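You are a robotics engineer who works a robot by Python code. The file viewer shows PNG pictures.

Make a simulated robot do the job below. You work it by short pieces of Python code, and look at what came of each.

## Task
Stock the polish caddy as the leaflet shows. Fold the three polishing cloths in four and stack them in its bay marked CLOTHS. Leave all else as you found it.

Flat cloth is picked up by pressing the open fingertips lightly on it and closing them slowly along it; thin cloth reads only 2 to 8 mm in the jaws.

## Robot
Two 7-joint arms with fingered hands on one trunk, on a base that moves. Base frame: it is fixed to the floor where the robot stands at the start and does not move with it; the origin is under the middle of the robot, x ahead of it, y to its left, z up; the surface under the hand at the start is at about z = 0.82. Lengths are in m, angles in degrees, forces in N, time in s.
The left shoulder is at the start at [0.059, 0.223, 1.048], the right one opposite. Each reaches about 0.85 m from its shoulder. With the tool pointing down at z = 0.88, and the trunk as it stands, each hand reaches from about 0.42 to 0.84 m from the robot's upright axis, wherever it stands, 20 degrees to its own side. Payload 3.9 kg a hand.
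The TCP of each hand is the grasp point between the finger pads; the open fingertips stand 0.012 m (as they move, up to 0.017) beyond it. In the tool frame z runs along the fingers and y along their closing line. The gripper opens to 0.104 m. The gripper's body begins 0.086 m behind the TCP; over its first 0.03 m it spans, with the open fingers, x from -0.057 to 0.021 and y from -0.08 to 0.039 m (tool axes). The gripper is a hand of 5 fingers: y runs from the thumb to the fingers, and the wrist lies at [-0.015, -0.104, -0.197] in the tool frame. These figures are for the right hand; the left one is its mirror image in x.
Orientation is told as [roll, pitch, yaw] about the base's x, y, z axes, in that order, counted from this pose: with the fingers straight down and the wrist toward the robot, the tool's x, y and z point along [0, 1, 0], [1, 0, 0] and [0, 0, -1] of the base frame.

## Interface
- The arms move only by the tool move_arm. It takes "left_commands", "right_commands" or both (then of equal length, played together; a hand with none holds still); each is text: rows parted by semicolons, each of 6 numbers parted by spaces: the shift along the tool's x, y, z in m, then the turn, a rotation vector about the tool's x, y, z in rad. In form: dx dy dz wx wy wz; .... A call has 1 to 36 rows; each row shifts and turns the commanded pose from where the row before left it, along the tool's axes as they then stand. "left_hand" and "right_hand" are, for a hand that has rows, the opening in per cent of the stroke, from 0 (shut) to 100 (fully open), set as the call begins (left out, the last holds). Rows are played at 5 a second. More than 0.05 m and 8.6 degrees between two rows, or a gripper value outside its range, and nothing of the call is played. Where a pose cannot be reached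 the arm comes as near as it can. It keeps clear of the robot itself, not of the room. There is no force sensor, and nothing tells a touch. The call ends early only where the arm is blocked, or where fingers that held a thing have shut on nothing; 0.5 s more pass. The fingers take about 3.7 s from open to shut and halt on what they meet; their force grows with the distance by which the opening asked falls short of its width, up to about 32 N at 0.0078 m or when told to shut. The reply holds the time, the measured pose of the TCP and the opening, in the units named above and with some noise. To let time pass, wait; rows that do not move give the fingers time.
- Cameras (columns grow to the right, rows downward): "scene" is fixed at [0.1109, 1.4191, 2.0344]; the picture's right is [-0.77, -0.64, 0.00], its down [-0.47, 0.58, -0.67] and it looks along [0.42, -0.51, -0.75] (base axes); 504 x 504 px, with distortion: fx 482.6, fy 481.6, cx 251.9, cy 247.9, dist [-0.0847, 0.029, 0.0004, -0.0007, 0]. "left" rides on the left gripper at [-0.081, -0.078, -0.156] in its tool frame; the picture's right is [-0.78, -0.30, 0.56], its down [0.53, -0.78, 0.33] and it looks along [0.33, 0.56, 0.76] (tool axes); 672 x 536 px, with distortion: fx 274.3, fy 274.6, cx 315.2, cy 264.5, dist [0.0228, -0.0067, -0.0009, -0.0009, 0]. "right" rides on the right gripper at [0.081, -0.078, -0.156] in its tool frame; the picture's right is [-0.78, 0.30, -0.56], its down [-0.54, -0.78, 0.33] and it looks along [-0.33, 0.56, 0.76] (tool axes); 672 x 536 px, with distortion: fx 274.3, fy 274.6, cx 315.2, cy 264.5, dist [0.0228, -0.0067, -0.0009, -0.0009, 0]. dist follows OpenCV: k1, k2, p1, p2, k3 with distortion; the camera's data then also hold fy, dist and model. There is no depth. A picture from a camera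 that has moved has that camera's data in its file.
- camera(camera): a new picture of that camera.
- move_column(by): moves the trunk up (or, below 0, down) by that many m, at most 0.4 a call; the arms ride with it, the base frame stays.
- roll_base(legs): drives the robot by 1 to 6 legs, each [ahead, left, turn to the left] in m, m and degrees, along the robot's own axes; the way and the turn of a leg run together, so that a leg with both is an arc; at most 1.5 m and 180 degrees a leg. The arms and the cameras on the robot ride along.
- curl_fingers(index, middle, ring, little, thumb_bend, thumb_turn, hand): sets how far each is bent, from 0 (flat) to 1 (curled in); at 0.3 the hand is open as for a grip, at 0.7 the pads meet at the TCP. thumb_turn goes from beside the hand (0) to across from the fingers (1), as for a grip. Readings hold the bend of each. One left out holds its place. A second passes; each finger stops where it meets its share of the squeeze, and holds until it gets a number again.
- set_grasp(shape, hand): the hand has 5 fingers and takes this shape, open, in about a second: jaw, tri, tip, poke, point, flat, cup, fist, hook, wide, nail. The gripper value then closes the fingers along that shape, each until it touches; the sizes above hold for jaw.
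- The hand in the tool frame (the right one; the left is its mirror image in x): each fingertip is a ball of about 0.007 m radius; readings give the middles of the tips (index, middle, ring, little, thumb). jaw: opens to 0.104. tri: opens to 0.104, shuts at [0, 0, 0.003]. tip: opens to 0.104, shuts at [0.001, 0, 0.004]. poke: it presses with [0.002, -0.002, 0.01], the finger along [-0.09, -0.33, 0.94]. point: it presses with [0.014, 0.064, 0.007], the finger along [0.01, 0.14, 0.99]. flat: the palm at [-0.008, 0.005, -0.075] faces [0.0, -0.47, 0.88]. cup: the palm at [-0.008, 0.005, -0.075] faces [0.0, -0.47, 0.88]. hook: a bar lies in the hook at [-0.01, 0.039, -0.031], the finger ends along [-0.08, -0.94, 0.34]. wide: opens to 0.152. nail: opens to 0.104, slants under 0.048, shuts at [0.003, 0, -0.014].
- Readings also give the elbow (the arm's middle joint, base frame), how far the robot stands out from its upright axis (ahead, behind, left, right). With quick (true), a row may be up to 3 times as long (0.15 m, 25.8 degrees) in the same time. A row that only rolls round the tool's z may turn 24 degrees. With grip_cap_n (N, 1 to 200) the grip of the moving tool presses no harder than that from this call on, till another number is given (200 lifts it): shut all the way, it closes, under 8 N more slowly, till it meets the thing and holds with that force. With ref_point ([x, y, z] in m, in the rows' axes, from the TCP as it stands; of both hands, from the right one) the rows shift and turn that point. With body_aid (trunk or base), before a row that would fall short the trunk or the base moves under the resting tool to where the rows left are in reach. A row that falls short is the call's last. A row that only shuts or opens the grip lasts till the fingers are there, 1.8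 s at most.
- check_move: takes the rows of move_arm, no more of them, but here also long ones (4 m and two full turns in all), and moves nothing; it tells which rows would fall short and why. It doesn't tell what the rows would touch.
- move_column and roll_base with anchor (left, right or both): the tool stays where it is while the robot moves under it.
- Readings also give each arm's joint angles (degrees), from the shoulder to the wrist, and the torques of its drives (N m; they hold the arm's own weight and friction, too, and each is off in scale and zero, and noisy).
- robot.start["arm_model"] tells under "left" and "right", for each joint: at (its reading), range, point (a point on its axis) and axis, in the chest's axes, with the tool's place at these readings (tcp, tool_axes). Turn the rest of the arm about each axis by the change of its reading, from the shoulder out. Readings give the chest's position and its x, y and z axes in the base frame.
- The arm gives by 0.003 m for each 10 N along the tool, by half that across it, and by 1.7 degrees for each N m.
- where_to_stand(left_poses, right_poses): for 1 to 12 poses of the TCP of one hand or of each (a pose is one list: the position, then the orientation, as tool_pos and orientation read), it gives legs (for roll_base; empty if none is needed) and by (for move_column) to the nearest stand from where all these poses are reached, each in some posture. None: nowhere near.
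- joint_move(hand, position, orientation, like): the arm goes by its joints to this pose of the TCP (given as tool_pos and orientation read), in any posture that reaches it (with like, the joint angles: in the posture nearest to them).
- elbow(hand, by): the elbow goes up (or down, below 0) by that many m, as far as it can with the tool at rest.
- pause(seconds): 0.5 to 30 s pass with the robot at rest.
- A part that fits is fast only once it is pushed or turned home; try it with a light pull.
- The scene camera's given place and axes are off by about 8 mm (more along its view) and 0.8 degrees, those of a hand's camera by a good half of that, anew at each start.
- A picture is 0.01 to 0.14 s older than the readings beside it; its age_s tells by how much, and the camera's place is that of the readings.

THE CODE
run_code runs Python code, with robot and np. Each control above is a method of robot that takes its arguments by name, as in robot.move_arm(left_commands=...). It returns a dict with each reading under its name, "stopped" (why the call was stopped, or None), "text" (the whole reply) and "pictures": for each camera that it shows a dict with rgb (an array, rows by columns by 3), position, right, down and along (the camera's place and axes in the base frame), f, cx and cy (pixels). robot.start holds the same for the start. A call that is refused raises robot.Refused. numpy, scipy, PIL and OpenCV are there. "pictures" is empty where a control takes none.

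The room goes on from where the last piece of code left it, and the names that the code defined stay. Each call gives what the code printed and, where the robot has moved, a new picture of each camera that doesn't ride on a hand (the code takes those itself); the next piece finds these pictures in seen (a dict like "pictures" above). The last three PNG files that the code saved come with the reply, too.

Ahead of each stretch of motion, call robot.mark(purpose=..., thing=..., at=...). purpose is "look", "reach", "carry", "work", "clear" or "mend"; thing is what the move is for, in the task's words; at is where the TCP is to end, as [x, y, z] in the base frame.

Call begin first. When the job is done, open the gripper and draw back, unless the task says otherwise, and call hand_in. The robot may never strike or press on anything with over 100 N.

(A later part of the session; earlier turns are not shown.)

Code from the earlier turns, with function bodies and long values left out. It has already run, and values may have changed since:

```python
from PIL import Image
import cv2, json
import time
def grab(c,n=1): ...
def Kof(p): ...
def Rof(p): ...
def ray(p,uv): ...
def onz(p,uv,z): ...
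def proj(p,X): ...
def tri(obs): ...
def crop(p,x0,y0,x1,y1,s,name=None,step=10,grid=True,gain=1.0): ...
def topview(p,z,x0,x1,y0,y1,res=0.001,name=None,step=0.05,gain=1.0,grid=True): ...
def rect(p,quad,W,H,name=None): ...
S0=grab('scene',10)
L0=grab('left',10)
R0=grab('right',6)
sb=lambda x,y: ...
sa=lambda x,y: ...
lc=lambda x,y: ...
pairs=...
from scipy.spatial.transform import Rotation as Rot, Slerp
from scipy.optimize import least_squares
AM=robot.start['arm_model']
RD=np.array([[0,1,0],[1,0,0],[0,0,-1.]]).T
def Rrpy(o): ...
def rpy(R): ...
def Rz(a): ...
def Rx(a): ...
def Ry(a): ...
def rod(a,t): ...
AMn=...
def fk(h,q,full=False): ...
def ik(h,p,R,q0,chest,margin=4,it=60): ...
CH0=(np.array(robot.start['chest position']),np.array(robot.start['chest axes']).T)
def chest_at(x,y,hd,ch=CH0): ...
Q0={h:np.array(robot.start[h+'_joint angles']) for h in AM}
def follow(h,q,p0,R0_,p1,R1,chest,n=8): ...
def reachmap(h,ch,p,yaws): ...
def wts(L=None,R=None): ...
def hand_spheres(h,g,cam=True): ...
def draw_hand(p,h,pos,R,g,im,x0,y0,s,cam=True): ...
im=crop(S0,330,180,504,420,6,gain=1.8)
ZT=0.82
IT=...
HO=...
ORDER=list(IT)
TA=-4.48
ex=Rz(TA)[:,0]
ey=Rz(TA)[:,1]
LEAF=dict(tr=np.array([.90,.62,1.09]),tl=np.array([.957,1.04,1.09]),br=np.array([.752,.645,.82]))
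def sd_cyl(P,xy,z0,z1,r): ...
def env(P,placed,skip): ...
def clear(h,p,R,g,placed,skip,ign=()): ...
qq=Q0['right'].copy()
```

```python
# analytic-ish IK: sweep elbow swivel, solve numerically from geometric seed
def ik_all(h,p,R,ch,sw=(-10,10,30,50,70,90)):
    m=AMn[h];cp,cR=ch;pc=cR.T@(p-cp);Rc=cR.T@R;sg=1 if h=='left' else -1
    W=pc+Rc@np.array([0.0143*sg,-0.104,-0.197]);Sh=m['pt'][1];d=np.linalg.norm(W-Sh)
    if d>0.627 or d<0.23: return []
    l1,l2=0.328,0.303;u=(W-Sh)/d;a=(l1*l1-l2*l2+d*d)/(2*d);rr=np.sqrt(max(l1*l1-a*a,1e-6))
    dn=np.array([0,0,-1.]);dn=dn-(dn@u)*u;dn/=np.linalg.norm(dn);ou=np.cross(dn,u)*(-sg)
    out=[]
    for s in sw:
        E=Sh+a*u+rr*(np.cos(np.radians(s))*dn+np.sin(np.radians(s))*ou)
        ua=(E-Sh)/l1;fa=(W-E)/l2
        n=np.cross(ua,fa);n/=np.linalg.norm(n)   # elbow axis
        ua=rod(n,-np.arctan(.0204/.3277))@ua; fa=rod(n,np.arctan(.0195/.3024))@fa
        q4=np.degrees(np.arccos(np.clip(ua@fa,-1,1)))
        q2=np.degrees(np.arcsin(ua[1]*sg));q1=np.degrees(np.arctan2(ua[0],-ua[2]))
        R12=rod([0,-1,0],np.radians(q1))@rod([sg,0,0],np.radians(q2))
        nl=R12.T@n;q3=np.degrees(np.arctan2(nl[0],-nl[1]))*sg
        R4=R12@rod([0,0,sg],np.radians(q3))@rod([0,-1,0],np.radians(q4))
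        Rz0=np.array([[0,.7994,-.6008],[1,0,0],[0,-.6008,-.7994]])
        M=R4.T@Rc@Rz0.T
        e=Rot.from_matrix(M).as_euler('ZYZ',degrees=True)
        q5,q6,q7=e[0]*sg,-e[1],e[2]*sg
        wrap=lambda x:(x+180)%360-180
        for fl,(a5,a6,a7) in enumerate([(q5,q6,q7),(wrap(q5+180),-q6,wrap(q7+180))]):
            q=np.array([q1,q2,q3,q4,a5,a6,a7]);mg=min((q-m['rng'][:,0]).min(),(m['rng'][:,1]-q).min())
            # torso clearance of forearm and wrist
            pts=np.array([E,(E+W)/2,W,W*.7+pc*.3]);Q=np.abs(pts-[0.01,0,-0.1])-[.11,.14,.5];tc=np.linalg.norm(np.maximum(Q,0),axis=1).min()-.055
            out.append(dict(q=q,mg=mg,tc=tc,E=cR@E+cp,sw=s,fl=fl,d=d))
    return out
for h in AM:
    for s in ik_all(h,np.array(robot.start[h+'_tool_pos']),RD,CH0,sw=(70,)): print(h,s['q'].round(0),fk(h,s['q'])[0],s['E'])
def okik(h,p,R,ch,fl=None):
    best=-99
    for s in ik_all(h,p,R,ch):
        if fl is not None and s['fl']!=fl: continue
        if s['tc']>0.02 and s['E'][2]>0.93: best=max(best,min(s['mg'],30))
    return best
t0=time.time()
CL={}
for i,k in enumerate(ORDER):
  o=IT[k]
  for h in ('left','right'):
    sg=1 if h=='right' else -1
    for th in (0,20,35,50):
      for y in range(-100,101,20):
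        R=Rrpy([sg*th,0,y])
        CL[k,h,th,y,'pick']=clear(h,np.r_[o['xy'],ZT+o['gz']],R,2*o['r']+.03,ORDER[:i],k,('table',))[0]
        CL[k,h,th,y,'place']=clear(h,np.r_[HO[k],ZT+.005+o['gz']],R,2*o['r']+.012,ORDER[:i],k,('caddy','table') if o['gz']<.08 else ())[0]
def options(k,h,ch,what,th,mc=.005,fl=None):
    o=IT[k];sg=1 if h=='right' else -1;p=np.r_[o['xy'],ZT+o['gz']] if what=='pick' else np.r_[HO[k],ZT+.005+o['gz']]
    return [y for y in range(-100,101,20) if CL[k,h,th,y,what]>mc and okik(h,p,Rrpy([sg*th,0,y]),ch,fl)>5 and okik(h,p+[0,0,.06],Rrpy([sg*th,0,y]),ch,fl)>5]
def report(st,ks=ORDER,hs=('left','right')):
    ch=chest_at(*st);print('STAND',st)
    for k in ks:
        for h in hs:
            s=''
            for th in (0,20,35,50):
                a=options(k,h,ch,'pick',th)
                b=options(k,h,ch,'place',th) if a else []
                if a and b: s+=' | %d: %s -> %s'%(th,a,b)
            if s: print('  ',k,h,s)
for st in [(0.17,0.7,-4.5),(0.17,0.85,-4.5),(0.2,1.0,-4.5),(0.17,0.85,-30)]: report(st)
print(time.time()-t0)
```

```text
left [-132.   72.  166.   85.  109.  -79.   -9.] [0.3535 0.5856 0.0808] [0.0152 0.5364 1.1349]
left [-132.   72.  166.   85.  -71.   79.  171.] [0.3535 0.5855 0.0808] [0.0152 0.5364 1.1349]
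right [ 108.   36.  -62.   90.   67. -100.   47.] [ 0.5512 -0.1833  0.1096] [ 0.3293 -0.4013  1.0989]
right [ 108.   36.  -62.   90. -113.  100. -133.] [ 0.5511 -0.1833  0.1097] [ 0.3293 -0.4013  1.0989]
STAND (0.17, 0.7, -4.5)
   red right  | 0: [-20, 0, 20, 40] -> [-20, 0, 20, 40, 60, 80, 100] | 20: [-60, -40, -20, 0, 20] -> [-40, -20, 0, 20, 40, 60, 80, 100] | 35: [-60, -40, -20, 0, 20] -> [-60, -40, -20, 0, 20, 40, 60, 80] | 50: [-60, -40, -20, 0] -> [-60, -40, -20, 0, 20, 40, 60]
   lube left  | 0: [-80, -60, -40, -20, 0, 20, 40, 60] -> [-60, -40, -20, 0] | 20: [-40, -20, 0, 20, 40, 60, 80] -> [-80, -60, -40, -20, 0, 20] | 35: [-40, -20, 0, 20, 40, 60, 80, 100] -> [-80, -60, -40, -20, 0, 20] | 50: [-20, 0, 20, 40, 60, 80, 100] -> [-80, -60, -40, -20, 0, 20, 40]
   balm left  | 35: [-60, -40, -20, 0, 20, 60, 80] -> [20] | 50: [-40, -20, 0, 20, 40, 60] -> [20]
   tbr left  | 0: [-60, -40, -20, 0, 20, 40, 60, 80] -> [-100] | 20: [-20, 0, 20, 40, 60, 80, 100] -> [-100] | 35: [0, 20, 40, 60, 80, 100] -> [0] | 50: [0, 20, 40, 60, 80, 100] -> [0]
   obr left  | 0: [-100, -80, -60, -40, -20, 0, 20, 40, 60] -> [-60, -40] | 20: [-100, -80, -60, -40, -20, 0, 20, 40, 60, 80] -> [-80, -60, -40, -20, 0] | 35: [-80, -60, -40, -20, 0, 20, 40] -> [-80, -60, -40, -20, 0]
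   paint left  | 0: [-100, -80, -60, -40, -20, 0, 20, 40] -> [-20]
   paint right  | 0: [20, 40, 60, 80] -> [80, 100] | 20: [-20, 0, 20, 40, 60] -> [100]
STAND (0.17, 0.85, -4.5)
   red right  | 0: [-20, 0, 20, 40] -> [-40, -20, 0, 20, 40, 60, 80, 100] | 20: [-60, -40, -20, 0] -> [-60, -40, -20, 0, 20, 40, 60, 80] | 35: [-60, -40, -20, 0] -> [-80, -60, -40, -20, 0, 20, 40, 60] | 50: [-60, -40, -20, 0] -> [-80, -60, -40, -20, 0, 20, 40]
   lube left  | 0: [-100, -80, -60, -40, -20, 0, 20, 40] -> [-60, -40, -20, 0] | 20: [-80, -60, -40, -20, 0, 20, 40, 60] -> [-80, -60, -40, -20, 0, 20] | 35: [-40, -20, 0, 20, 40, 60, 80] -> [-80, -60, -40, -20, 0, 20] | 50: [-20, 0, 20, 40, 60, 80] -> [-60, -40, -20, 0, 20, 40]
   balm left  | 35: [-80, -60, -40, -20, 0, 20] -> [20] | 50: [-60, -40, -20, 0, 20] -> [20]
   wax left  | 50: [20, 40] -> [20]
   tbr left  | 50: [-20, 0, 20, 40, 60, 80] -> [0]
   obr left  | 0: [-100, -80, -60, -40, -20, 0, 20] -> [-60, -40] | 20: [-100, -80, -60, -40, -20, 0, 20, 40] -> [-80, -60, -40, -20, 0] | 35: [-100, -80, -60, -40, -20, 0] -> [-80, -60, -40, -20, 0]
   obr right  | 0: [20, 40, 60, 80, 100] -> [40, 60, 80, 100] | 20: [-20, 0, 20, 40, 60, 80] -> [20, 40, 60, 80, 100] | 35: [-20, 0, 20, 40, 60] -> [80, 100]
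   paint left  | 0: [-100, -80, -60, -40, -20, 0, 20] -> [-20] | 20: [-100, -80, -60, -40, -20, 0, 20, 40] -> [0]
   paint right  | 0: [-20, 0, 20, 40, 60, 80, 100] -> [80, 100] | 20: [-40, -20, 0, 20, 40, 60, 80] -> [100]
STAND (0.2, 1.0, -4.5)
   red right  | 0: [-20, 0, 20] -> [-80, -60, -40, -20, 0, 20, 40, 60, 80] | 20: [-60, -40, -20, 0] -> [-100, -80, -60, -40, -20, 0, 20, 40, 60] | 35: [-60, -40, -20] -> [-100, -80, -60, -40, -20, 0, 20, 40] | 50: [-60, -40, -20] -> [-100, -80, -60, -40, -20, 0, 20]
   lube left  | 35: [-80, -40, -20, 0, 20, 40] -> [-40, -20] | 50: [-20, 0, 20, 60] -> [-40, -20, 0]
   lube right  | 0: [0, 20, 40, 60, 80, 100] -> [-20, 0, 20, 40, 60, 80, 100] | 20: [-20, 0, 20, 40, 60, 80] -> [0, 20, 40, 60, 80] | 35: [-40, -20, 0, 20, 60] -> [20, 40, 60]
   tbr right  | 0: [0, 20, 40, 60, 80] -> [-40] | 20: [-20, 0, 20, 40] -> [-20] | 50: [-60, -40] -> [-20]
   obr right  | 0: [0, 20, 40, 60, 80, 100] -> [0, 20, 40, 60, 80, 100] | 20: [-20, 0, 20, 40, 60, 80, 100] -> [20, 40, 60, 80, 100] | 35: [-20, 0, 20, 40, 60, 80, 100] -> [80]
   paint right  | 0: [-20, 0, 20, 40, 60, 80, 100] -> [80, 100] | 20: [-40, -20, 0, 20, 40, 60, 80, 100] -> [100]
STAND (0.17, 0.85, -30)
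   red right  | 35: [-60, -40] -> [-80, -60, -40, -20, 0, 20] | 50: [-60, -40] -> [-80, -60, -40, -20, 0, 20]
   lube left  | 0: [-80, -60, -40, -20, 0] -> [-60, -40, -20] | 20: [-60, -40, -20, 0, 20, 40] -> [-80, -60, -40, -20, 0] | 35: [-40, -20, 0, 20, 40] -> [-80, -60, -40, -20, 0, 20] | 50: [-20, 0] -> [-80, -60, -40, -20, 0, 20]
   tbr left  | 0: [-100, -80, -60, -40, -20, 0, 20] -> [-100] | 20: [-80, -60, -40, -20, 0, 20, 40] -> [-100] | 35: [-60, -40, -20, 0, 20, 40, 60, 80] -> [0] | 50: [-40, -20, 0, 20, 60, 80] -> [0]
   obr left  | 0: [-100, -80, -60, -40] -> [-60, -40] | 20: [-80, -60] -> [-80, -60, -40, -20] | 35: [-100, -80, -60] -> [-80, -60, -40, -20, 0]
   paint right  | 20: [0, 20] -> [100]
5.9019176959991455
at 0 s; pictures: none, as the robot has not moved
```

```python
for p in [(0.45,-0.15,0.82),(0.65,-0.15,0.82),(0.6,0.05,0.82),(0.55,-0.15,1.15)]:
    for th in (0,35):
      for fl in (0,1):
        print(p,th,fl,[ '%d:%d'%(y,okik('right',np.array(p),Rrpy([th,0,y]),CH0,fl)) for y in range(-90,121,30)])
for st in [(0.15,0.62,10),(0.17,0.62,20),(0.2,0.66,0),(0.2,0.72,15)]:
    ch=chest_at(*st);print(st)
    for k in ('red','green'):
        for fl in (0,1):
            print('  ',k,fl,[(th,options(k,'right',ch,'pick',th,fl=fl),options(k,'right',ch,'place',th,fl=fl)) for th in (20,35,50)])
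```

```text
(0.45, -0.15, 0.82) 0 0 ['-90:-12', '-60:-6', '-30:7', '0:12', '30:15', '60:24', '90:30', '120:30']
(0.45, -0.15, 0.82) 0 1 ['-90:-12', '-60:-6', '-30:7', '0:12', '30:15', '60:-4', '90:30', '120:30']
(0.45, -0.15, 0.82) 35 0 ['-90:-16', '-60:3', '-30:3', '0:13', '30:30', '60:30', '90:28', '120:7']
(0.45, -0.15, 0.82) 35 1 ['-90:-16', '-60:3', '-30:3', '0:13', '30:11', '60:16', '90:28', '120:7']
(0.65, -0.15, 0.82) 0 0 ['-90:4', '-60:13', '-30:29', '0:30', '30:30', '60:30', '90:30', '120:-99']
(0.65, -0.15, 0.82) 0 1 ['-90:4', '-60:13', '-30:29', '0:30', '30:8', '60:27', '90:30', '120:-99']
(0.65, -0.15, 0.82) 35 0 ['-90:8', '-60:30', '-30:30', '0:30', '30:30', '60:-99', '90:-99', '120:-99']
(0.65, -0.15, 0.82) 35 1 ['-90:8', '-60:15', '-30:23', '0:30', '30:6', '60:-99', '90:-99', '120:-99']
(0.6, 0.05, 0.82) 0 0 ['-90:-99', '-60:7', '-30:18', '0:30', '30:30', '60:30', '90:30', '120:-99']
(0.6, 0.05, 0.82) 0 1 ['-90:-99', '-60:7', '-30:18', '0:30', '30:30', '60:-1', '90:30', '120:-99']
(0.6, 0.05, 0.82) 35 0 ['-90:1', '-60:15', '-30:30', '0:30', '30:30', '60:27', '90:-99', '120:-99']
(0.6, 0.05, 0.82) 35 1 ['-90:1', '-60:15', '-30:15', '0:30', '30:15', '60:22', '90:-99', '120:-99']
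(0.55, -0.15, 1.15) 0 0 ['-90:-20', '-60:-12', '-30:0', '0:19', '30:30', '60:30', '90:17', '120:-99']
(0.55, -0.15, 1.15) 0 1 ['-90:-20', '-60:-12', '-30:0', '0:19', '30:11', '60:12', '90:17', '120:-99']
(0.55, -0.15, 1.15) 35 0 ['-90:-12', '-60:2', '-30:30', '0:30', '30:30', '60:13', '90:-99', '120:-99']
(0.55, -0.15, 1.15) 35 1 ['-90:-12', '-60:2', '-30:30', '0:30', '30:16', '60:11', '90:-99', '120:-99']
(0.15, 0.62, 10)
   red 0 [(20, [-60, -40, -20, 0, 20, 40], [-40, -20, 0, 20, 40, 60, 80, 100]), (35, [-60, -40, -20, 0, 20], [-40, -20, 0, 20, 40, 60, 80, 100]), (50, [-60, -40, -20, 0, 20], [-20, 0, 20, 40, 60, 80])]
   red 1 [(20, [-60, -40, -20, 0, 20, 40], [-40, -20, 0, 20, 40, 80, 100]), (35, [-60, -40, -20, 0, 20], [-40, -20, 0, 20, 40, 60, 80, 100]), (50, [-60, -40, -20, 0], [-20, 0, 20, 60, 80])]
   green 0 [(20, [], [-20, 0, 20, 40, 60, 80, 100]), (35, [], [0, 20, 40, 60, 80, 100]), (50, [-60, -40], [20, 40, 60, 80])]
   green 1 [(20, [], [-20, 0, 20, 40, 80, 100]), (35, [], [0, 20, 40, 80, 100]), (50, [-60, -40], [20, 40, 80])]
(0.17, 0.62, 20)
   red 0 [(20, [-60, -40, -20, 0, 20, 40, 60], [0, 20, 40, 60, 80, 100]), (35, [-60, -40, -20, 0, 20, 40], [0, 20, 40, 60, 80, 100]), (50, [-60, -40, -20, 0, 20, 40], [0, 20, 40, 60, 80, 100])]
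   red 1 [(20, [-60, -40, -20, 0, 20, 60], [0, 20, 40, 80, 100]), (35, [-60, -40, -20, 0, 20], [0, 20, 40, 60, 80, 100]), (50, [-60, -40, -20, 0, 20, 40], [0, 20, 60, 80, 100])]
   green 0 [(20, [-40, -20], [-20, 0, 20, 40, 60, 80, 100]), (35, [-60, -40, -20], [0, 20, 40, 60, 80, 100]), (50, [-60, -40, -20], [20, 40, 60, 80, 100])]
   green 1 [(20, [-40, -20], [-20, 0, 20, 40, 80, 100]), (35, [-60, -40, -20], [0, 20, 40, 80, 100]), (50, [-60, -40, -20], [20, 40, 80, 100])]
(0.2, 0.66, 0)
   red 0 [(20, [-60, -40, -20, 0, 20, 40], [-40, -20, 0, 20, 40, 60, 80, 100]), (35, [-60, -40, -20, 0, 20, 40], [-20, 0, 20, 40, 60, 80, 100]), (50, [-60, -40, -20, 0, 20], [0, 20, 40, 60, 80])]
   red 1 [(20, [-60, -40, -20, 0, 20, 40], [-40, -20, 0, 20, 40, 60, 80, 100]), (35, [-60, -40, -20, 0, 20, 40], [-20, 0, 20, 60, 80, 100]), (50, [-60, -40, -20, 0], [0, 20, 60, 80])]
   green 0 [(20, [], [-20, 0, 20, 40, 60, 80, 100]), (35, [-40], [0, 20, 40, 60, 80, 100]), (50, [-60, -40, -20], [20, 40, 60, 80])]
   green 1 [(20, [], [-20, 0, 20, 40, 80, 100]), (35, [-40], [0, 20, 40, 80, 100]), (50, [-60, -40, -20], [20, 40, 80])]
(0.2, 0.72, 15)
   red 0 [(20, [-60, -40, -20, 0, 20, 40, 60], [0, 20, 40, 60, 80, 100]), (35, [-60, -40, -20, 0, 20, 40], [0, 20, 40, 60, 80, 100]), (50, [-60, -40, -20, 0, 20, 40], [0, 20, 40, 60, 80])]
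   red 1 [(20, [-60, -40, -20, 0, 20, 60], [0, 20, 60, 80, 100]), (35, [-60, -40, -20, 0, 20, 40], [0, 20, 80, 100]), (50, [-60, -40, -20, 0, 20, 40], [0, 20, 60, 80])]
   green 0 [(20, [-60, -40, -20], [0, 20, 40, 60, 80, 100]), (35, [-60, -40, -20], [0, 20, 40, 60, 80, 100]), (50, [-60, -40, -20], [20, 40, 60, 80, 100])]
   green 1 [(20, [-60, -40, -20], [0, 20, 40, 80, 100]), (35, [-60, -40, -20], [0, 20, 40, 60, 80, 100]), (50, [-60, -40, -20], [20, 60, 80, 100])]
at 0 s; pictures: none, as the robot has not moved
```

```python
from scipy.interpolate import CubicSpline, PchipInterpolator
LAST=dict(robot.start)
def state(n=4,c='scene'):
    rs=[robot.camera(camera=c) for i in range(n)]
    o={}
    for h in AM:
        o[h]=(np.mean([r[h+'_tool_pos'] for r in rs],0),Rot.from_matrix([Rrpy(r[h+'_orientation']) for r in rs]).mean().as_matrix())
        o[h+'_q']=np.mean([r[h+'_joint angles'] for r in rs],0); o[h+'_gap']=np.mean([r[h+'_finger_gap'] for r in rs]); o[h+'_tq']=np.mean([r[h+'_joint torques'] for r in rs],0)
        o[h+'_tips']=np.mean([r[h+'_fingertips'] for r in rs],0)
    o['base']=np.mean([r['robot x, y, heading'] for r in rs],0)
    o['chest']=(np.mean([r['chest position'] for r in rs],0),np.mean([r['chest axes'] for r in rs],0).T); o['r']=rs[-1]
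    return o
rs=[robot.camera(camera='left') for i in range(6)]
print(rs[0].keys())
print(np.array([r['left_tool_pos']+r['left_orientation']+r['robot x, y, heading'] for r in rs]))
print(np.array([np.r_[r['pictures']['left']['position'],r['pictures']['left']['along']] for r in rs]))
stA=(0.10,0.62,10)
pw=np.array([0.78,0.50,1.02]);Rw=Rrpy([40,0,-20])
prel=Rz(-stA[2])@(pw-np.array([stA[0],stA[1],0]));Rrel=Rz(-stA[2])@Rw
print(prel,rpy(Rrel))
for s in ik_all('right',prel,Rrel,CH0):
    if s['fl']==0: print(s['sw'],s['q'].round(0),s['mg'].round(),s['E'])
```

```text
dict_keys(['stopped', 'text', 'taken', 'pictures'])
Traceback (most recent call last):
  File "code12", line 16, in <module>
    print(np.array([r['left_tool_pos']+r['left_orientation']+r['robot x, y, heading'] for r in rs]))
                    ~^^^^^^^^^^^^^^^^^
KeyError: 'left_tool_pos'
at 0 s; pictures: none, as the robot has not moved
```

```python
print(rs[0]['text'],rs[0]['taken'])
print(np.array([np.r_[r['pictures']['left']['position'],r['pictures']['left']['along']] for r in rs]))
r=robot.check_move(right_commands='0 0 -0.01 0 0 0'); print(r)
stA=(0.10,0.62,10)
pw=np.array([0.78,0.50,1.02]);Rw=Rrpy([40,0,-20])
prel=Rz(-stA[2])@(pw-np.array([stA[0],stA[1],0]));Rrel=Rz(-stA[2])@Rw
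print(prel,rpy(Rrel))
for s in ik_all('right',prel,Rrel,CH0):
    if s['fl']==0: print(s['sw'],s['q'].round(0),s['mg'].round(),s['E'])
for h in AM:
    p=robot.camera(camera=h)['pictures'][h]; Rt=Rrpy(robot.start[h+'_orientation'])
    print(Rt.T@(p['position']-robot.start[h+'_tool_pos']),Rof(p)@Rt)
```

```text
taken 
[[ 0.3055  0.5073  1.227   0.555   0.335  -0.7614]
 [ 0.3055  0.5073  1.227   0.555   0.335  -0.7614]
 [ 0.3055  0.5073  1.227   0.555   0.335  -0.7614]
 [ 0.3055  0.5073  1.227   0.555   0.335  -0.7614]
 [ 0.3055  0.5073  1.227   0.555   0.335  -0.7614]
 [ 0.3055  0.5073  1.227   0.555   0.335  -0.7614]]
{'stopped': None, 'text': 'every row is in reach\nright fingertips at the last pose, as now bent (base frame): [[0.638, -0.177, 1.076], [0.639, -0.194, 1.075], [0.639, -0.211, 1.079], [0.637, -0.226, 1.098], [0.521, -0.183, 1.077]]', 'every row is in reach': '', 'right fingertips at the last pose, as now bent (base frame)': [[0.638, -0.177, 1.076], [0.639, -0.194, 1.075], [0.639, -0.211, 1.079], [0.637, -0.226, 1.098], [0.521, -0.183, 1.077]], 'pictures': {}}
[ 0.6488 -0.2363  1.02  ] [ 40.   0. -30.]
-10 [  69.    3.   11.   96.   10. -105.   39.] 10.0 [ 0.3499 -0.2465  0.8992]
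10 [  68.   18.   -3.   96.   27. -100.   54.] 15.0 [ 0.3353 -0.3212  0.9018]
30 [ 71.  32. -18.  96.  41. -92.  67.] 23.0 [ 0.3153 -0.3892  0.9295]
50 [ 79.  44. -37.  96.  53. -80.  77.] 35.0 [ 0.2924 -0.4425  0.9788]
70 [ 96.  53. -64.  96.  64. -67.  86.] 48.0 [ 0.2694 -0.4745  1.044 ]
90 [120.  55. -98.  96.  73. -53.  92.] 48.0 [ 0.2489 -0.4813  1.117 ]
[-0.0799 -0.0778 -0.155 ] [[-0.7761 -0.2948  0.5575]
 [ 0.5343 -0.7769  0.333 ]
 [ 0.335   0.5564  0.7604]]
[ 0.0815 -0.0783 -0.1556] [[-0.7758  0.2963 -0.5571]
 [-0.5356 -0.7761  0.3329]
 [-0.3337  0.5567  0.7608]]
at 0 s; pictures: scene
```

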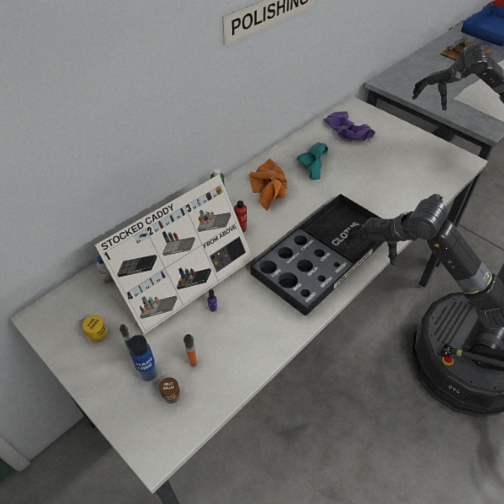

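```python
MC={'right':np.array([0.0808,-0.0781,-0.1555]),'left':np.array([-0.0808,-0.0781,-0.1555])}
_R=np.array([[-0.7760,0.2956,-0.5573],[-0.535,-0.7765,0.333],[-0.3343,0.5566,0.7606]]);_u,_s,_v=np.linalg.svd(_R);_R=_u@_v
MR={'right':_R,'left':np.diag([-1,1,1])@_R@np.diag([-1,1,1])}
def tool_from_pic(h,p):
    Rt=Rof(p).T@MR[h]; return np.array(p['position'])-Rt@MC[h],Rt
def tool(h): return tool_from_pic(h,robot.camera(camera=h)['pictures'][h])
LOG=[]
def brief(r,hs=('left','right')):
    global LAST
    if 'left_tool_pos' in r:
        LAST=r
        for h in AM:
            p=robot.camera(camera=h)['pictures'][h]; LOG.append((h,np.array(r[h+'_tool_pos']),Rrpy(r[h+'_orientation']),np.array(p['position']),Rof(p)))
    print('t',r.get('time_s'),'stopped:',r['stopped'],'base',r.get('robot x, y, heading'),'chest',r.get('chest position'))
    for h in hs:
        p,R=tool(h); print(' ',h,p,rpy(R).round(1),'gap',r.get(h+'_finger_gap'),'q',r.get(h+'_joint angles'),'el',r.get(h+'_elbow'))
    known=('time_s','left_','right_','trunk travel','robot x','stands out','chest ')
    ex_=[l for l in r['text'].split('\n') if not l.startswith(known)]
    if ex_: print('  NOTE',ex_)
def chest(): return (np.array(LAST['chest position']),np.array(LAST['chest axes']).T)
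robot.mark(purpose='reach',thing='chrome polish bottle',at=[0.877,0.57,0.91])
r=robot.joint_move(hand='right',position=[0.62,-0.24,1.05],orientation=[40,0,-25],like=[75,40,-30,100,50,-85,72])
brief(r)
```

```text
t 6.4 stopped: None base [-0.0027, -0.0005, -0.1] chest [0.0196, 0.001, 1.056]
  left [0.3829 0.5885 1.0714] [-0.   0.1  0.1] gap 0.1036 q [64.1, 96.0, -16.3, 85.6, 95.6, -91.8, -6.1] el [0.046, 0.549, 1.082]
  right [ 0.6202 -0.2403  1.0503] [ 40.2  -0.  -24.9] gap 0.1037 q [93.7, 55.4, -55.3, 98.2, 69.1, -71.8, 78.3] el [0.258, -0.483, 1.041]
at 6 s; pictures: scene
```

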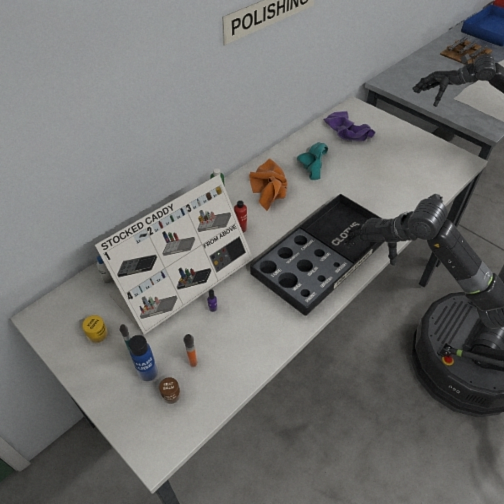

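```python
R1=grab('right',4)
def leg_to(x,y,hd):
    b=LAST['robot x, y, heading']; d=(Rz(-b[2])@np.array([x-b[0],y-b[1],0]))[:2]; th=np.radians(hd-b[2])
    if abs(th)>1e-4:
        V=np.array([[np.sin(th),-(1-np.cos(th))],[1-np.cos(th),np.sin(th)]])/th; d=np.linalg.solve(V,d)
    return [float(round(d[0],4)),float(round(d[1],4)),float(round(np.degrees(th),2))]
robot.mark(purpose='reach',thing='chrome polish bottle',at=[0.877,0.57,0.91])
lg=leg_to(0.10,0.62,10);print(lg)
r=robot.roll_base(legs=[lg]);brief(r)
S1=grab('scene',6);L2=grab('left',6);R2=grab('right',6)
def save2(p,name,s=2,gain=1.0):
    im=Image.fromarray(np.clip(p['rgb']*float(gain),0,255).astype(np.uint8)); im.resize((int(im.width*s),int(im.height*s)),Image.LANCZOS).save(name)
save2(R1,'a.png');save2(L2,'b.png');save2(R2,'c.png')
```

```text
[0.1561, 0.6101, 10.1]
t 10.1 stopped: None base [0.107, 0.6219, 10.2] chest [0.1203, 0.6222, 1.0561]
  left [0.3732 1.2641 1.073 ] [ 0.1  0.1 10.3] gap 0.1036 q [64.1, 96.0, -16.1, 85.8, 95.5, -91.9, -5.9] el [0.048, 1.168, 1.082]
  right [0.7541 0.4916 1.0501] [ 40.2  -0.  -14.6] gap 0.1037 q [93.6, 55.5, -55.2, 98.2, 69.1, -71.8, 78.3] el [0.441, 0.189, 1.04]
at 10 s; pictures: scene, a.png, b.png, c.png
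```

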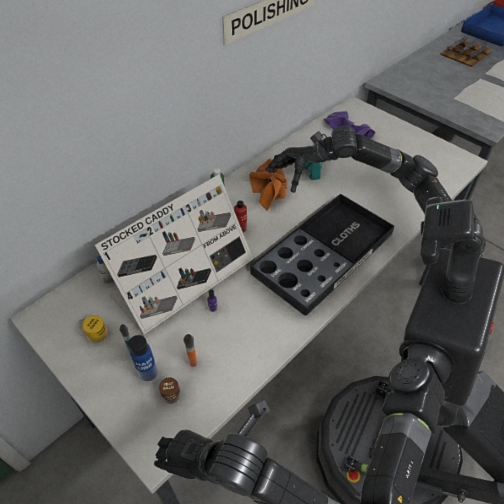

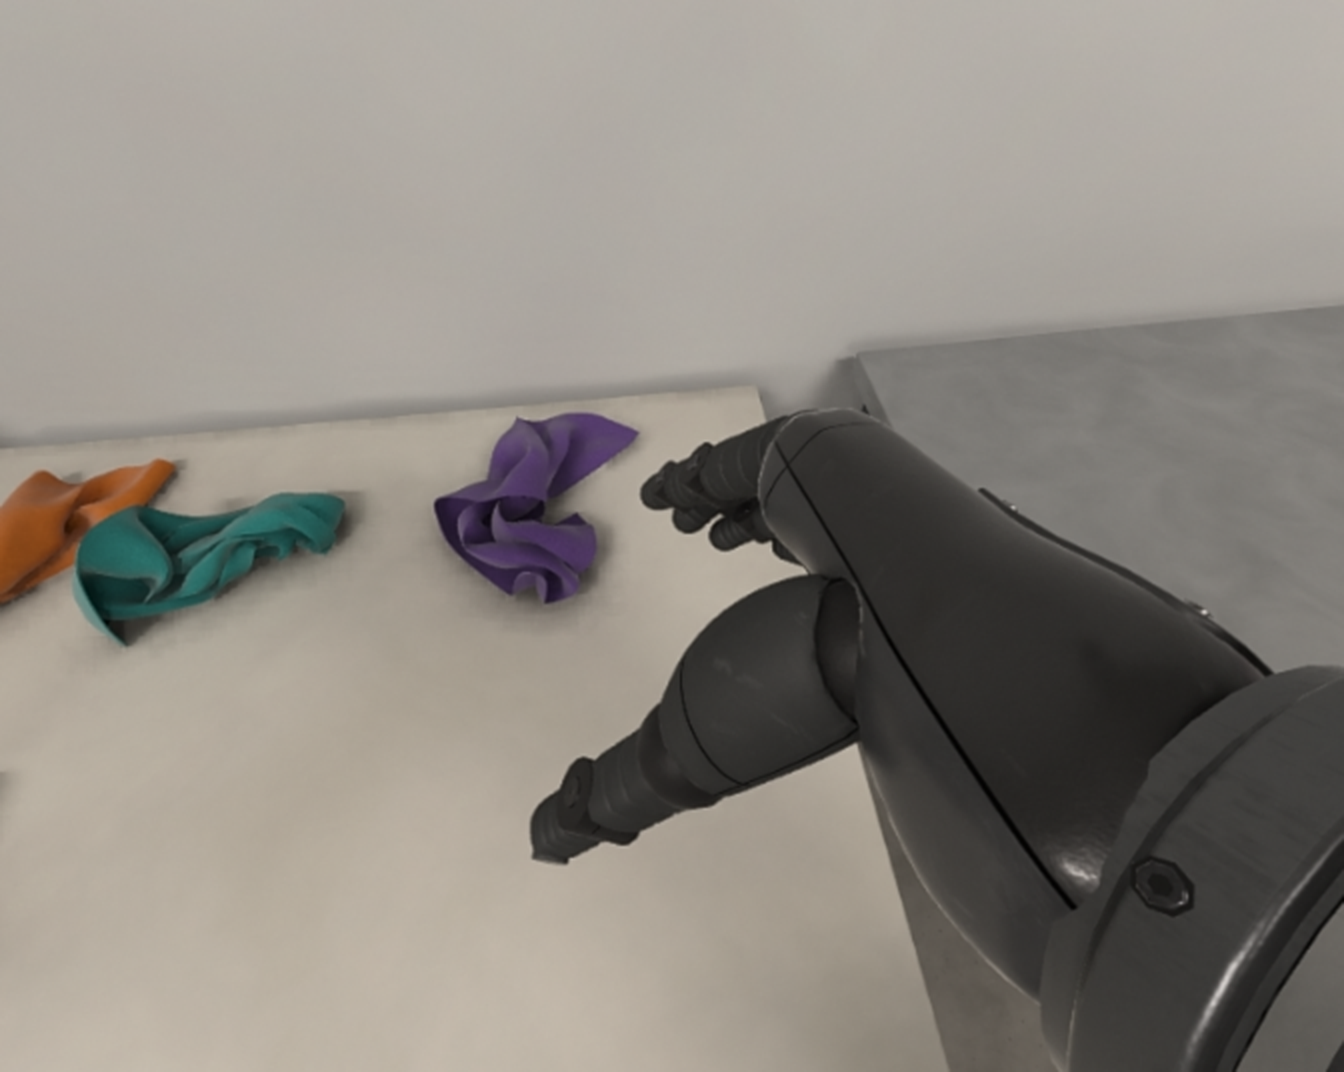

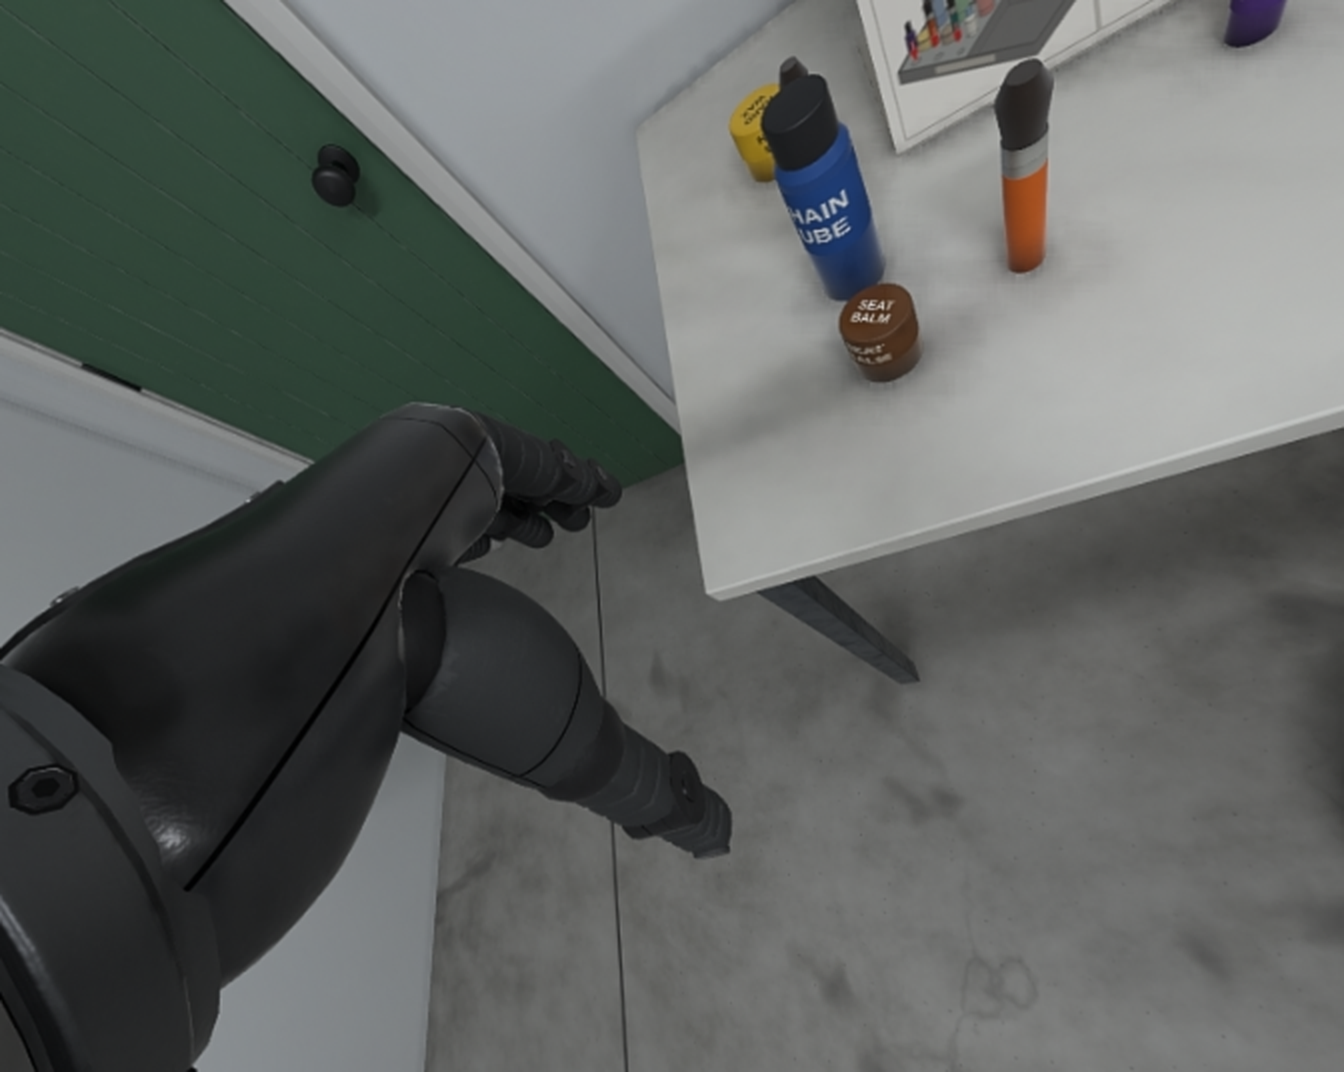

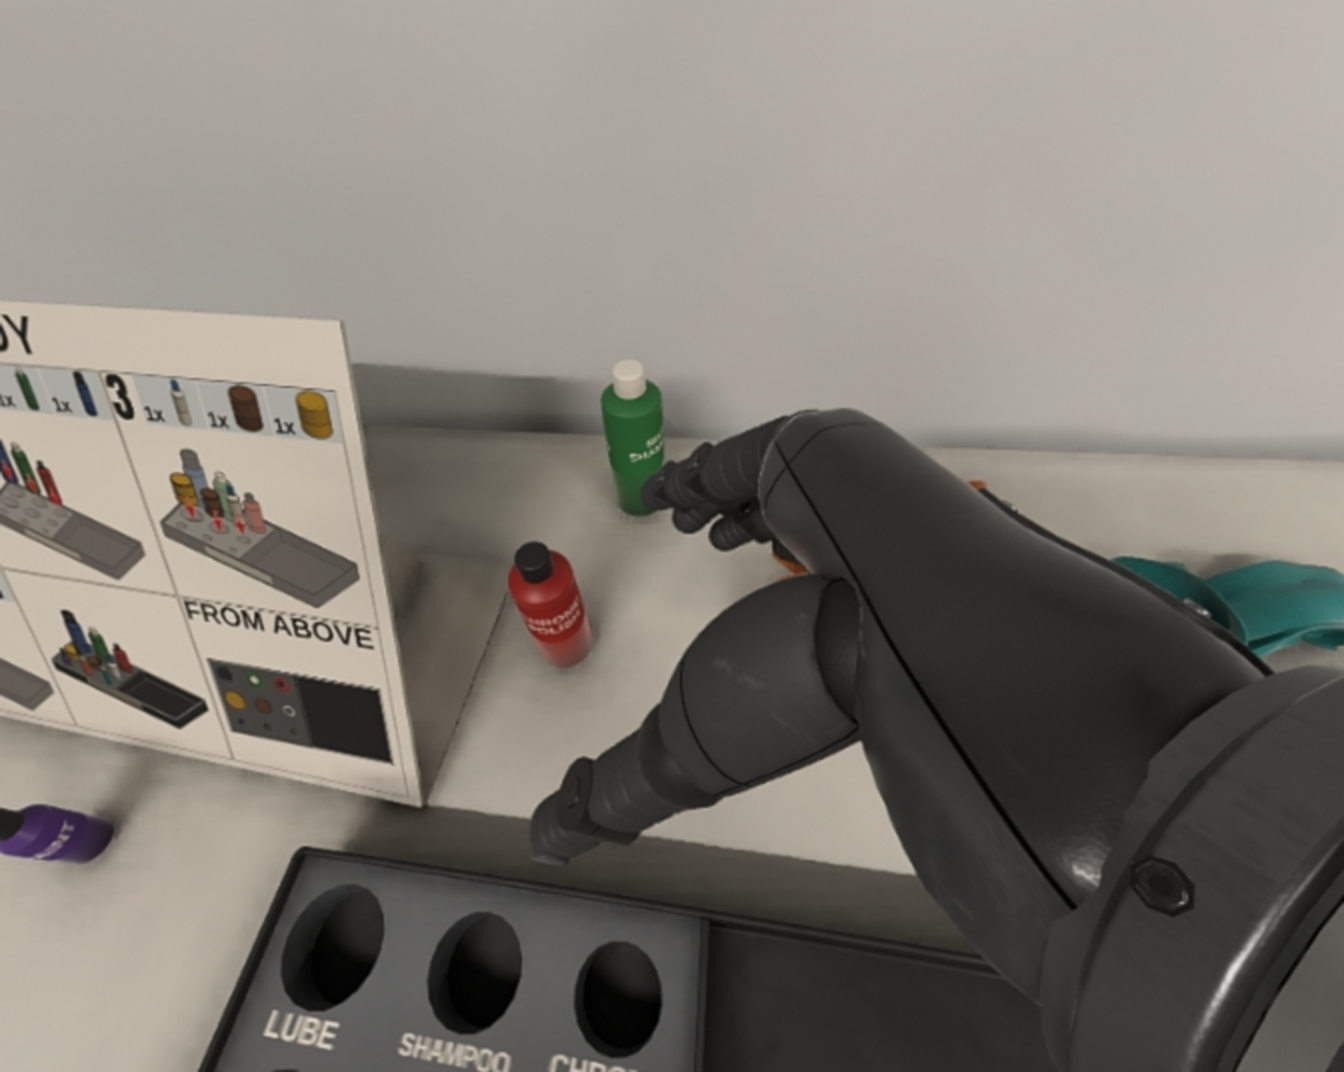

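```python
h2=lambda x,y:((x+.5)/2-.5,(y+.5)/2-.5); s3=lambda x,y:((x+.5)/3-.5,(y+.5)/3-.5)
VIEW={'S':('scene',S0),'L0':('left',L0),'R0':('right',R0),'R1':('right',R1),'L2':('left',L2),'R2':('right',R2)}
CAL={'scene':np.zeros(6),'left':np.zeros(6),'right':np.zeros(6)}
def cal(p,c,x=None):
    x=CAL[c] if x is None else x
    q=dict(p); raw=p.get('raw',(np.array(p['position']),Rof(p))); q['raw']=raw
    R=Rot.from_rotvec(x[3:]).as_matrix()@raw[1]; q['position']=raw[0]+raw[1].T@x[:3]; q['right'],q['down'],q['along']=R; q['cam']=c
    return q
def V(n): return cal(VIEW[n][1],VIEW[n][0])
OBS={}
for k,(a,b) in pairs.items(): OBS[k]={'S':a,'L0':b}
OBS['chrome']['R2']=h2(618,998);OBS['shampoo']['R2']=h2(475,972);OBS['lube']={'S':sb(582,932),'R2':h2(333,947)}
OBS['redtop']['R2']=h2(533,556);OBS['greentop']['R2']=h2(628,369);OBS['leafTR']['R2']=h2(341,321);OBS['leafBR']['R2']=h2(421,807)
OBS['leafBL']={'S':sa(593,833),'L2':h2(897,153)}
OBS['tabFL']={'S':s3(457,1473),'L2':h2(706,594)};OBS['tabBL']={'S':s3(33,960),'L2':h2(637,126)};OBS['tabBR']={'S':s3(1060,289),'R1':h2(756,387)}
OBS['purtip']={'R0':h2(676,414),'R1':h2(639,433)};OBS['purtip2']={'R0':h2(603,315),'R1':h2(517,418),'S':s3(973,360)}
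OBS['tealtip']={'R0':h2(95,161),'R1':h2(125,645)}
OBS['balmtop']={'S':sa(788,1245),'L2':h2(876,314)};OBS['lubetop']={'S':sa(540,900),'L2':h2(795,104)};OBS['obrtop']={'S':sa(944,845),'L2':h2(1028,68)}
OBS['cadBLtop']={'S':sb(441,921),'R2':h2(301,848),'L0':lc(66,945)}
SIG={k:1.0 for k in OBS}
PLANES={'table':['tabFL','tabBL','tabBR','cadFLbot'],'top':['chrome','shampoo','lube','balm','visor','wax','paint','brushO','brushT']}
def BA(verbose=True):
    names=list(OBS);X0=np.array([tri([(V(v),uv) for v,uv in OBS[k].items()])[0] for k in names]);vs=list(VIEW)
    idx={v:[i for i,k in enumerate(names) if v in OBS[k]] for v in vs};uvs={v:np.array([OBS[names[i]][v] for i in idx[v]]) for v in vs};sg={v:np.array([SIG.get(names[i],.4) for i in idx[v]]) for v in vs}
    pl=list(PLANES)
    x0=np.r_[CAL['scene'],CAL['left'],CAL['right'],[np.mean([X0[names.index(k),2] for k in PLANES[q]]) for q in pl],X0.ravel()]
    n0=18+len(pl)
    def res(x,det=False):
        c={'scene':x[:6],'left':x[6:12],'right':x[12:18]};X=x[n0:].reshape(-1,3);o=[];D={}
        for v in vs:
            if not idx[v]: continue
            e=proj(cal(VIEW[v][1],VIEW[v][0],c[VIEW[v][0]]),X[idx[v]])-uvs[v];D[v]=e;o.append((e/sg[v][:,None]).ravel())
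        o.append(x[:6]/np.r_[.008,.008,.015,[np.radians(.8)]*3]);o.append(x[6:18]/np.tile(np.r_[[.005]*3,[np.radians(.5)]*3],2))
        for j,q in enumerate(pl): o.append((X[[names.index(k) for k in PLANES[q]],2]-x[18+j])/.0007)
        o.append([(x[18]-.82)/.01])
        return D if det else np.concatenate(o)
    s=least_squares(res,x0,loss='soft_l1',f_scale=2,x_scale='jac',max_nfev=40);x=s.x
    CAL['scene'],CAL['left'],CAL['right']=x[:6],x[6:12],x[12:18]
    sd=np.sqrt(np.diag(np.linalg.inv(s.jac.T@s.jac)))
    for i,c in enumerate(CAL): print(c,(CAL[c][:3]*1000).round(1),np.degrees(CAL[c][3:]).round(2),'+-',(sd[6*i:6*i+3]*1000).round(1),np.degrees(sd[6*i+3:6*i+6]).round(2))
    print(dict(zip(pl,x[18:n0].round(4))),sd[18:n0]);D=res(x,True)
    print({v:round(float(np.sqrt((e**2).mean())),2) for v,e in D.items()})
    X=dict(zip(names,x[n0:].reshape(-1,3)))
    if verbose:
        for i,k in enumerate(names):
            if not k.startswith('_'): print(k,X[k],{v:tuple(D[v][idx[v].index(i)].round(1).tolist()) for v in OBS[k]})
    return X,dict(zip(pl,x[18:n0]))
PT,ZP=BA()
```

```text
scene [0.6 5.8 7.3] [ 0.82 -0.36 -0.25] +- [6.5 6.1 4.8] [0.22 0.27 0.24]
left [-0.   0.6 -0.6] [ 0.19 -0.05 -0.17] +- [3.2 3.3 3.5] [0.29 0.31 0.21]
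right [-0.3 -0.5  1.7] [0.39 0.26 0.1 ] +- [3.  3.7 3.6] [0.36 0.35 0.31]
{'table': np.float64(0.828), 'top': np.float64(0.8628)} [0.004  0.0034]
{'S': 0.29, 'L0': 0.18, 'R0': 0.21, 'R1': 0.23, 'L2': 0.26, 'R2': 0.17}
chrome [0.6463 0.5071 0.8628] {'S': (0.1, 0.3), 'L0': (-0.4, 0.2), 'R2': (0.3, -0.0)}
shampoo [0.6525 0.5816 0.8628] {'S': (0.1, 0.1), 'L0': (-0.2, 0.2), 'R2': (0.2, -0.0)}
balm [0.575  0.5847 0.8627] {'S': (0.1, -0.0), 'L0': (-0.1, -0.0)}
visor [0.5692 0.5133 0.8628] {'S': (0.0, -0.1), 'L0': (-0.0, 0.0)}
wax [0.5813 0.6631 0.8627] {'S': (0.2, -0.0), 'L0': (-0.2, -0.1)}
paint [0.5139 0.6694 0.8627] {'S': (0.1, -0.1), 'L0': (-0.1, -0.0)}
brushO [0.5071 0.5941 0.8627] {'S': (0.0, -0.2), 'L0': (-0.0, 0.1)}
brushT [0.5005 0.5193 0.8628] {'S': (-0.1, 0.0), 'L0': (0.0, 0.0)}
cadFLbot [0.4772 0.7143 0.828 ] {'S': (0.3, 0.1), 'L0': (-0.1, -0.1)}
cadBRtop [0.6606 0.2425 0.8695] {'S': (-0.0, 0.3), 'L0': (-0.0, -0.1)}
redtop [0.8522 0.5646 0.9476] {'S': (-0.1, 0.3), 'L0': (-0.3, -0.1), 'R2': (0.1, 0.1)}
greentop [0.9983 0.5125 0.9712] {'S': (-0.2, 0.5), 'L0': (-0.1, -0.3), 'R2': (-0.0, 0.1)}
leafTR [0.881  0.6228 1.09  ] {'S': (-0.1, -0.1), 'L0': (0.6, -0.0), 'R2': (-0.2, -0.1)}
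leafTL [0.9438 1.0382 1.0915] {'S': (0.0, 0.2), 'L0': (-0.0, -0.2)}
orangetip [0.8331 0.443  0.8288] {'S': (0.0, 0.4), 'L0': (-0.0, -0.2)}
leafBR [0.7316 0.6448 0.8365] {'S': (0.6, 0.1), 'L0': (0.4, 0.0), 'R2': (-0.3, -0.3)}
lube [0.6591 0.6611 0.8628] {'S': (0.2, 0.1), 'R2': (-0.0, -0.1)}
leafBL [0.7937 1.0611 0.8341] {'S': (-0.3, 0.4), 'L2': (0.2, -0.2)}
tabFL [0.4743 1.3365 0.8281] {'S': (-0.4, -0.3), 'L2': (0.2, 0.3)}
tabBL [1.1431 1.2766 0.828 ] {'S': (0.3, -0.9), 'L2': (-0.4, 0.7)}
tabBR [ 0.9912 -0.4069  0.8281] {'S': (-0.4, -0.1), 'R1': (0.1, 0.2)}
purtip [ 0.953  -0.274   0.8248] {'R0': (-0.2, 0.3), 'R1': (-0.1, -0.3)}
purtip2 [ 0.9851 -0.1504  0.8387] {'R0': (0.0, 0.3), 'R1': (-0.2, 0.3), 'S': (-0.5, -1.0)}
tealtip [0.7876 0.177  0.8272] {'R0': (0.1, -0.3), 'R1': (0.1, 0.4)}
balmtop [0.6097 1.1372 0.876 ] {'S': (-0.1, 0.2), 'L2': (0.1, -0.1)}
lubetop [0.7018 1.132  0.9865] {'S': (0.0, -0.1), 'L2': (-0.0, 0.0)}
obrtop [0.6292 1.0318 0.9664] {'S': (0.0, -0.0), 'L2': (-0.0, 0.0)}
cadBLtop [0.7028 0.6949 0.8687] {'S': (-0.1, -0.0), 'R2': (-0.1, -0.0), 'L0': (0.3, -0.1)}
at 10 s; pictures: none, as the robot has not moved
```

```python
from scipy.ndimage import map_coordinates, gaussian_filter1d
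ANG=np.linspace(0,2*np.pi,72,endpoint=False)
def circ(c,ax,r):
    ax=np.array(ax,float);ax/=np.linalg.norm(ax);a=np.cross(ax,[1,0,0.]);a/=np.linalg.norm(a);b=np.cross(ax,a)
    return c+r*(np.outer(np.cos(ANG),a)+np.outer(np.sin(ANG),b))
def hull(p,base,ax,prof):
    ax=np.array(ax,float)/np.linalg.norm(ax)
    uv=proj(p,np.concatenate([circ(base+ax*z,ax,r) for z,r in prof]))
    i=cv2.convexHull(uv.astype(np.float32),returnPoints=False).ravel();P=uv[i]
    T=np.roll(P,-1,0)-P;l=np.linalg.norm(T,axis=1);k=l>1e-6;P=P[k];T=T[k]/l[k,None];N=np.c_[T[:,1],-T[:,0]]
    if ((P-P.mean(0))*N).sum()<0: N=-N
    return P,N,l[k],T
def sdh(H,pts): return ((pts[:,None,:]-H[0][None])*H[1][None]).sum(2).max(1)
def img(p): return p['f32'] if 'f32' in p else p['rgb'].astype(np.float32)
def samp(I,xy): return np.stack([map_coordinates(I[...,c],[xy[...,1],xy[...,0]],order=1,mode='nearest') for c in range(3)],-1)
def snap(p,H,w=3,test=None,thr=6,ds=1.2):
    P,N,l,T=H;s=np.r_[0,np.cumsum(l)];t=np.arange(0,s[-1],ds);i=np.searchsorted(s,t,'right')-1
    X=P[i]+T[i]*(t-s[i])[:,None];n=N[i];o=np.arange(-w-1,w+1.01,.1);I=img(p)
    pr=np.mean([samp(I,X[:,None]+n[:,None]*o[None,:,None]+T[i][:,None]*k) for k in(-.7,0,.7)],0)
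    g=np.linalg.norm(gaussian_filter1d(pr,6,axis=1,order=1),axis=2)*10
    g[:,:10]=0;g[:,-10:]=0;j=g.argmax(1);gm=g.max(1);E=X+n*o[j][:,None]
    ok=(gm>thr)&(j>10)&(j<len(o)-11)&(E[:,0]>2)&(E[:,1]>2)&(E[:,0]<I.shape[1]-3)&(E[:,1]<I.shape[0]-3)
    if test is not None: ok&=test(samp(I,E-n*1.8),samp(I,E+n*1.8),E)
    return E[ok]
def hsv(c):
    x=cv2.cvtColor((np.clip(c,0,255)/255.).astype(np.float32).reshape(-1,1,3),cv2.COLOR_RGB2HSV).reshape(c.shape);return x
def ishue(c,h0,dh=22,s0=.3):
    x=hsv(c);return (np.abs((x[...,0]-h0+180)%360-180)<dh)&(x[...,1]>s0)&(x[...,2]>.08)
HUE={'red':2,'green':135,'lube':220,'balm':22,'wax':47,'tbr':172,'obr':20,'paint':272}
def ctest(k):
    if k not in HUE: return None
    return lambda a,b,E: ishue(a,HUE[k],s0=.28)&(hsv(a)[:,1]>hsv(b)[:,1]+.1)&(b.max(1)>55)
def fit(model,x0,views,tests,ws=(4,2.5,1.5),prior=None,show=None,thr=6,S=8):
    # model(x)-> list of (base,axis,profile); tests: one per part
    x=np.array(x0,float)
    for w in ws:
        E=[[snap(p,hull(p,*m),w,t,thr) for m,t in zip(model(x),tests)] for p in views]
        def res(x):
            o=[sdh(hull(p,*m),e) for p,Ev in zip(views,E) for m,e in zip(model(x),Ev) if len(e)]
            if prior is not None: o.append(prior(x))
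            return np.concatenate(o)
        s=least_squares(res,x,loss='cauchy',f_scale=.4,diff_step=None,x_scale='jac');x=s.x
    info=(len(s.fun),round(float(np.median(np.abs(s.fun))),2))
    if show is not None:
        for p,Ev in zip(views,E):
            Hs=[hull(p,*m) for m in model(x)];A=np.concatenate([H[0] for H in Hs]);c=(A.min(0)+A.max(0))/2;hw=(A.max(0)-A.min(0)).max()/2+8;sc=480/(2*hw);o=c-hw
            im=crop(p,o[0],o[1],o[0]+2*hw+.01,o[1]+2*hw+.01,sc,grid=False,gain=1.4)[:480,:480].copy()
            for H in Hs: cv2.polylines(im,[((H[0]-o)*sc*16).astype(np.int32)],True,(0,255,255),1,cv2.LINE_AA,4)
            for e in Ev:
                for q in e: cv2.circle(im,tuple(((q-o)*sc).astype(int).tolist()),1,(255,255,0),-1)
            show.append(im)
    return x,info
def sheet(ims,name,nc=3):
    ims=list(ims);H=max(i.shape[0] for i in ims);W=max(i.shape[1] for i in ims)
    ims=[np.pad(i,((0,H-i.shape[0]),(0,W-i.shape[1]),(0,0))) for i in ims]
    nc=min(nc,len(ims))
    while len(ims)%nc: ims.append(np.zeros_like(ims[0]))
    Image.fromarray(np.vstack([np.hstack(ims[i:i+nc]) for i in range(0,len(ims),nc)])).save(name)
UP=np.array([0,0,1.]);ZT=ZP['table'];ZH=ZP['top']
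sh=[]
for k,xy,r,hh,vs in [('red',PT['redtop'][:2],.019,.095,['L0','R2','S']),('green',PT['greentop'][:2],.021,.118,['L0','R2']),('lube',PT['lubetop'][:2],.022,.125,['L2','S']),('balm',PT['balmtop'][:2],.024,.048,['L2','S'])]:
    x,inf=fit(lambda x:[(np.r_[x[:2],x[4]],UP,[(0,x[2]),(x[3],x[2])])],[*xy,r,hh,ZT],[V(v) for v in vs],[ctest(k)],show=sh,prior=lambda x:[(x[4]-ZT)/.002]);print(k,x,inf)
sheet(sh,'a.png')
sh=[]
HN={'red':'chrome','green':'shampoo','lube':'lube','visor':'visor','balm':'balm','wax':'wax','tbr':'brushT','obr':'brushO','paint':'paint'}
HR={'red':.021,'green':.023,'lube':.025,'visor':.017,'balm':.026,'wax':.03,'tbr':.01,'obr':.012,'paint':.014}
htest=lambda a,b,E:(b.mean(1)>a.mean(1)+4)&(b.mean(1)>45)&(b.mean(1)<125)
for k in ORDER:
    vs=['S','L0']+(['R2'] if k in('red','green','lube') else [])
    x,inf=fit(lambda x:[(np.r_[x[:2],x[3]],UP,[(0,x[2])])],[*PT[HN[k]][:2],HR[k],ZH],[V(v) for v in vs],[htest],show=sh if k in('red','lube','tbr') else None,thr=3);print(k,x,inf);HO[k]=x[:2];HR[k]=x[2]
sheet(sh,'b.png')
```

```text
red [0.8513 0.5653 0.0207 0.0977 0.8284] (251, 0.18)
green [0.9995 0.5132 0.0231 0.1174 0.8276] (184, 0.21)
lube [0.7015 1.1337 0.0258 0.1219 0.8286] (139, 0.19)
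balm [0.6086 1.1387 0.0245 0.0517 0.8279] (116, 0.11)
red [0.6469 0.5077 0.0218 0.8627] (219, 0.1)
green [0.6534 0.5821 0.0243 0.8629] (231, 0.1)
lube [0.6603 0.6616 0.0267 0.8629] (229, 0.1)
visor [0.569  0.5136 0.0168 0.8633] (71, 0.1)
balm [0.5755 0.5852 0.0251 0.863 ] (102, 0.09)
wax [0.5823 0.6638 0.0296 0.8629] (101, 0.1)
tbr [0.5006 0.5195 0.0098 0.863 ] (49, 0.09)
obr [0.5073 0.5941 0.0122 0.8627] (51, 0.1)
paint [0.5139 0.6698 0.0142 0.8627] (58, 0.1)
at 10 s; pictures: a.png, b.png
```

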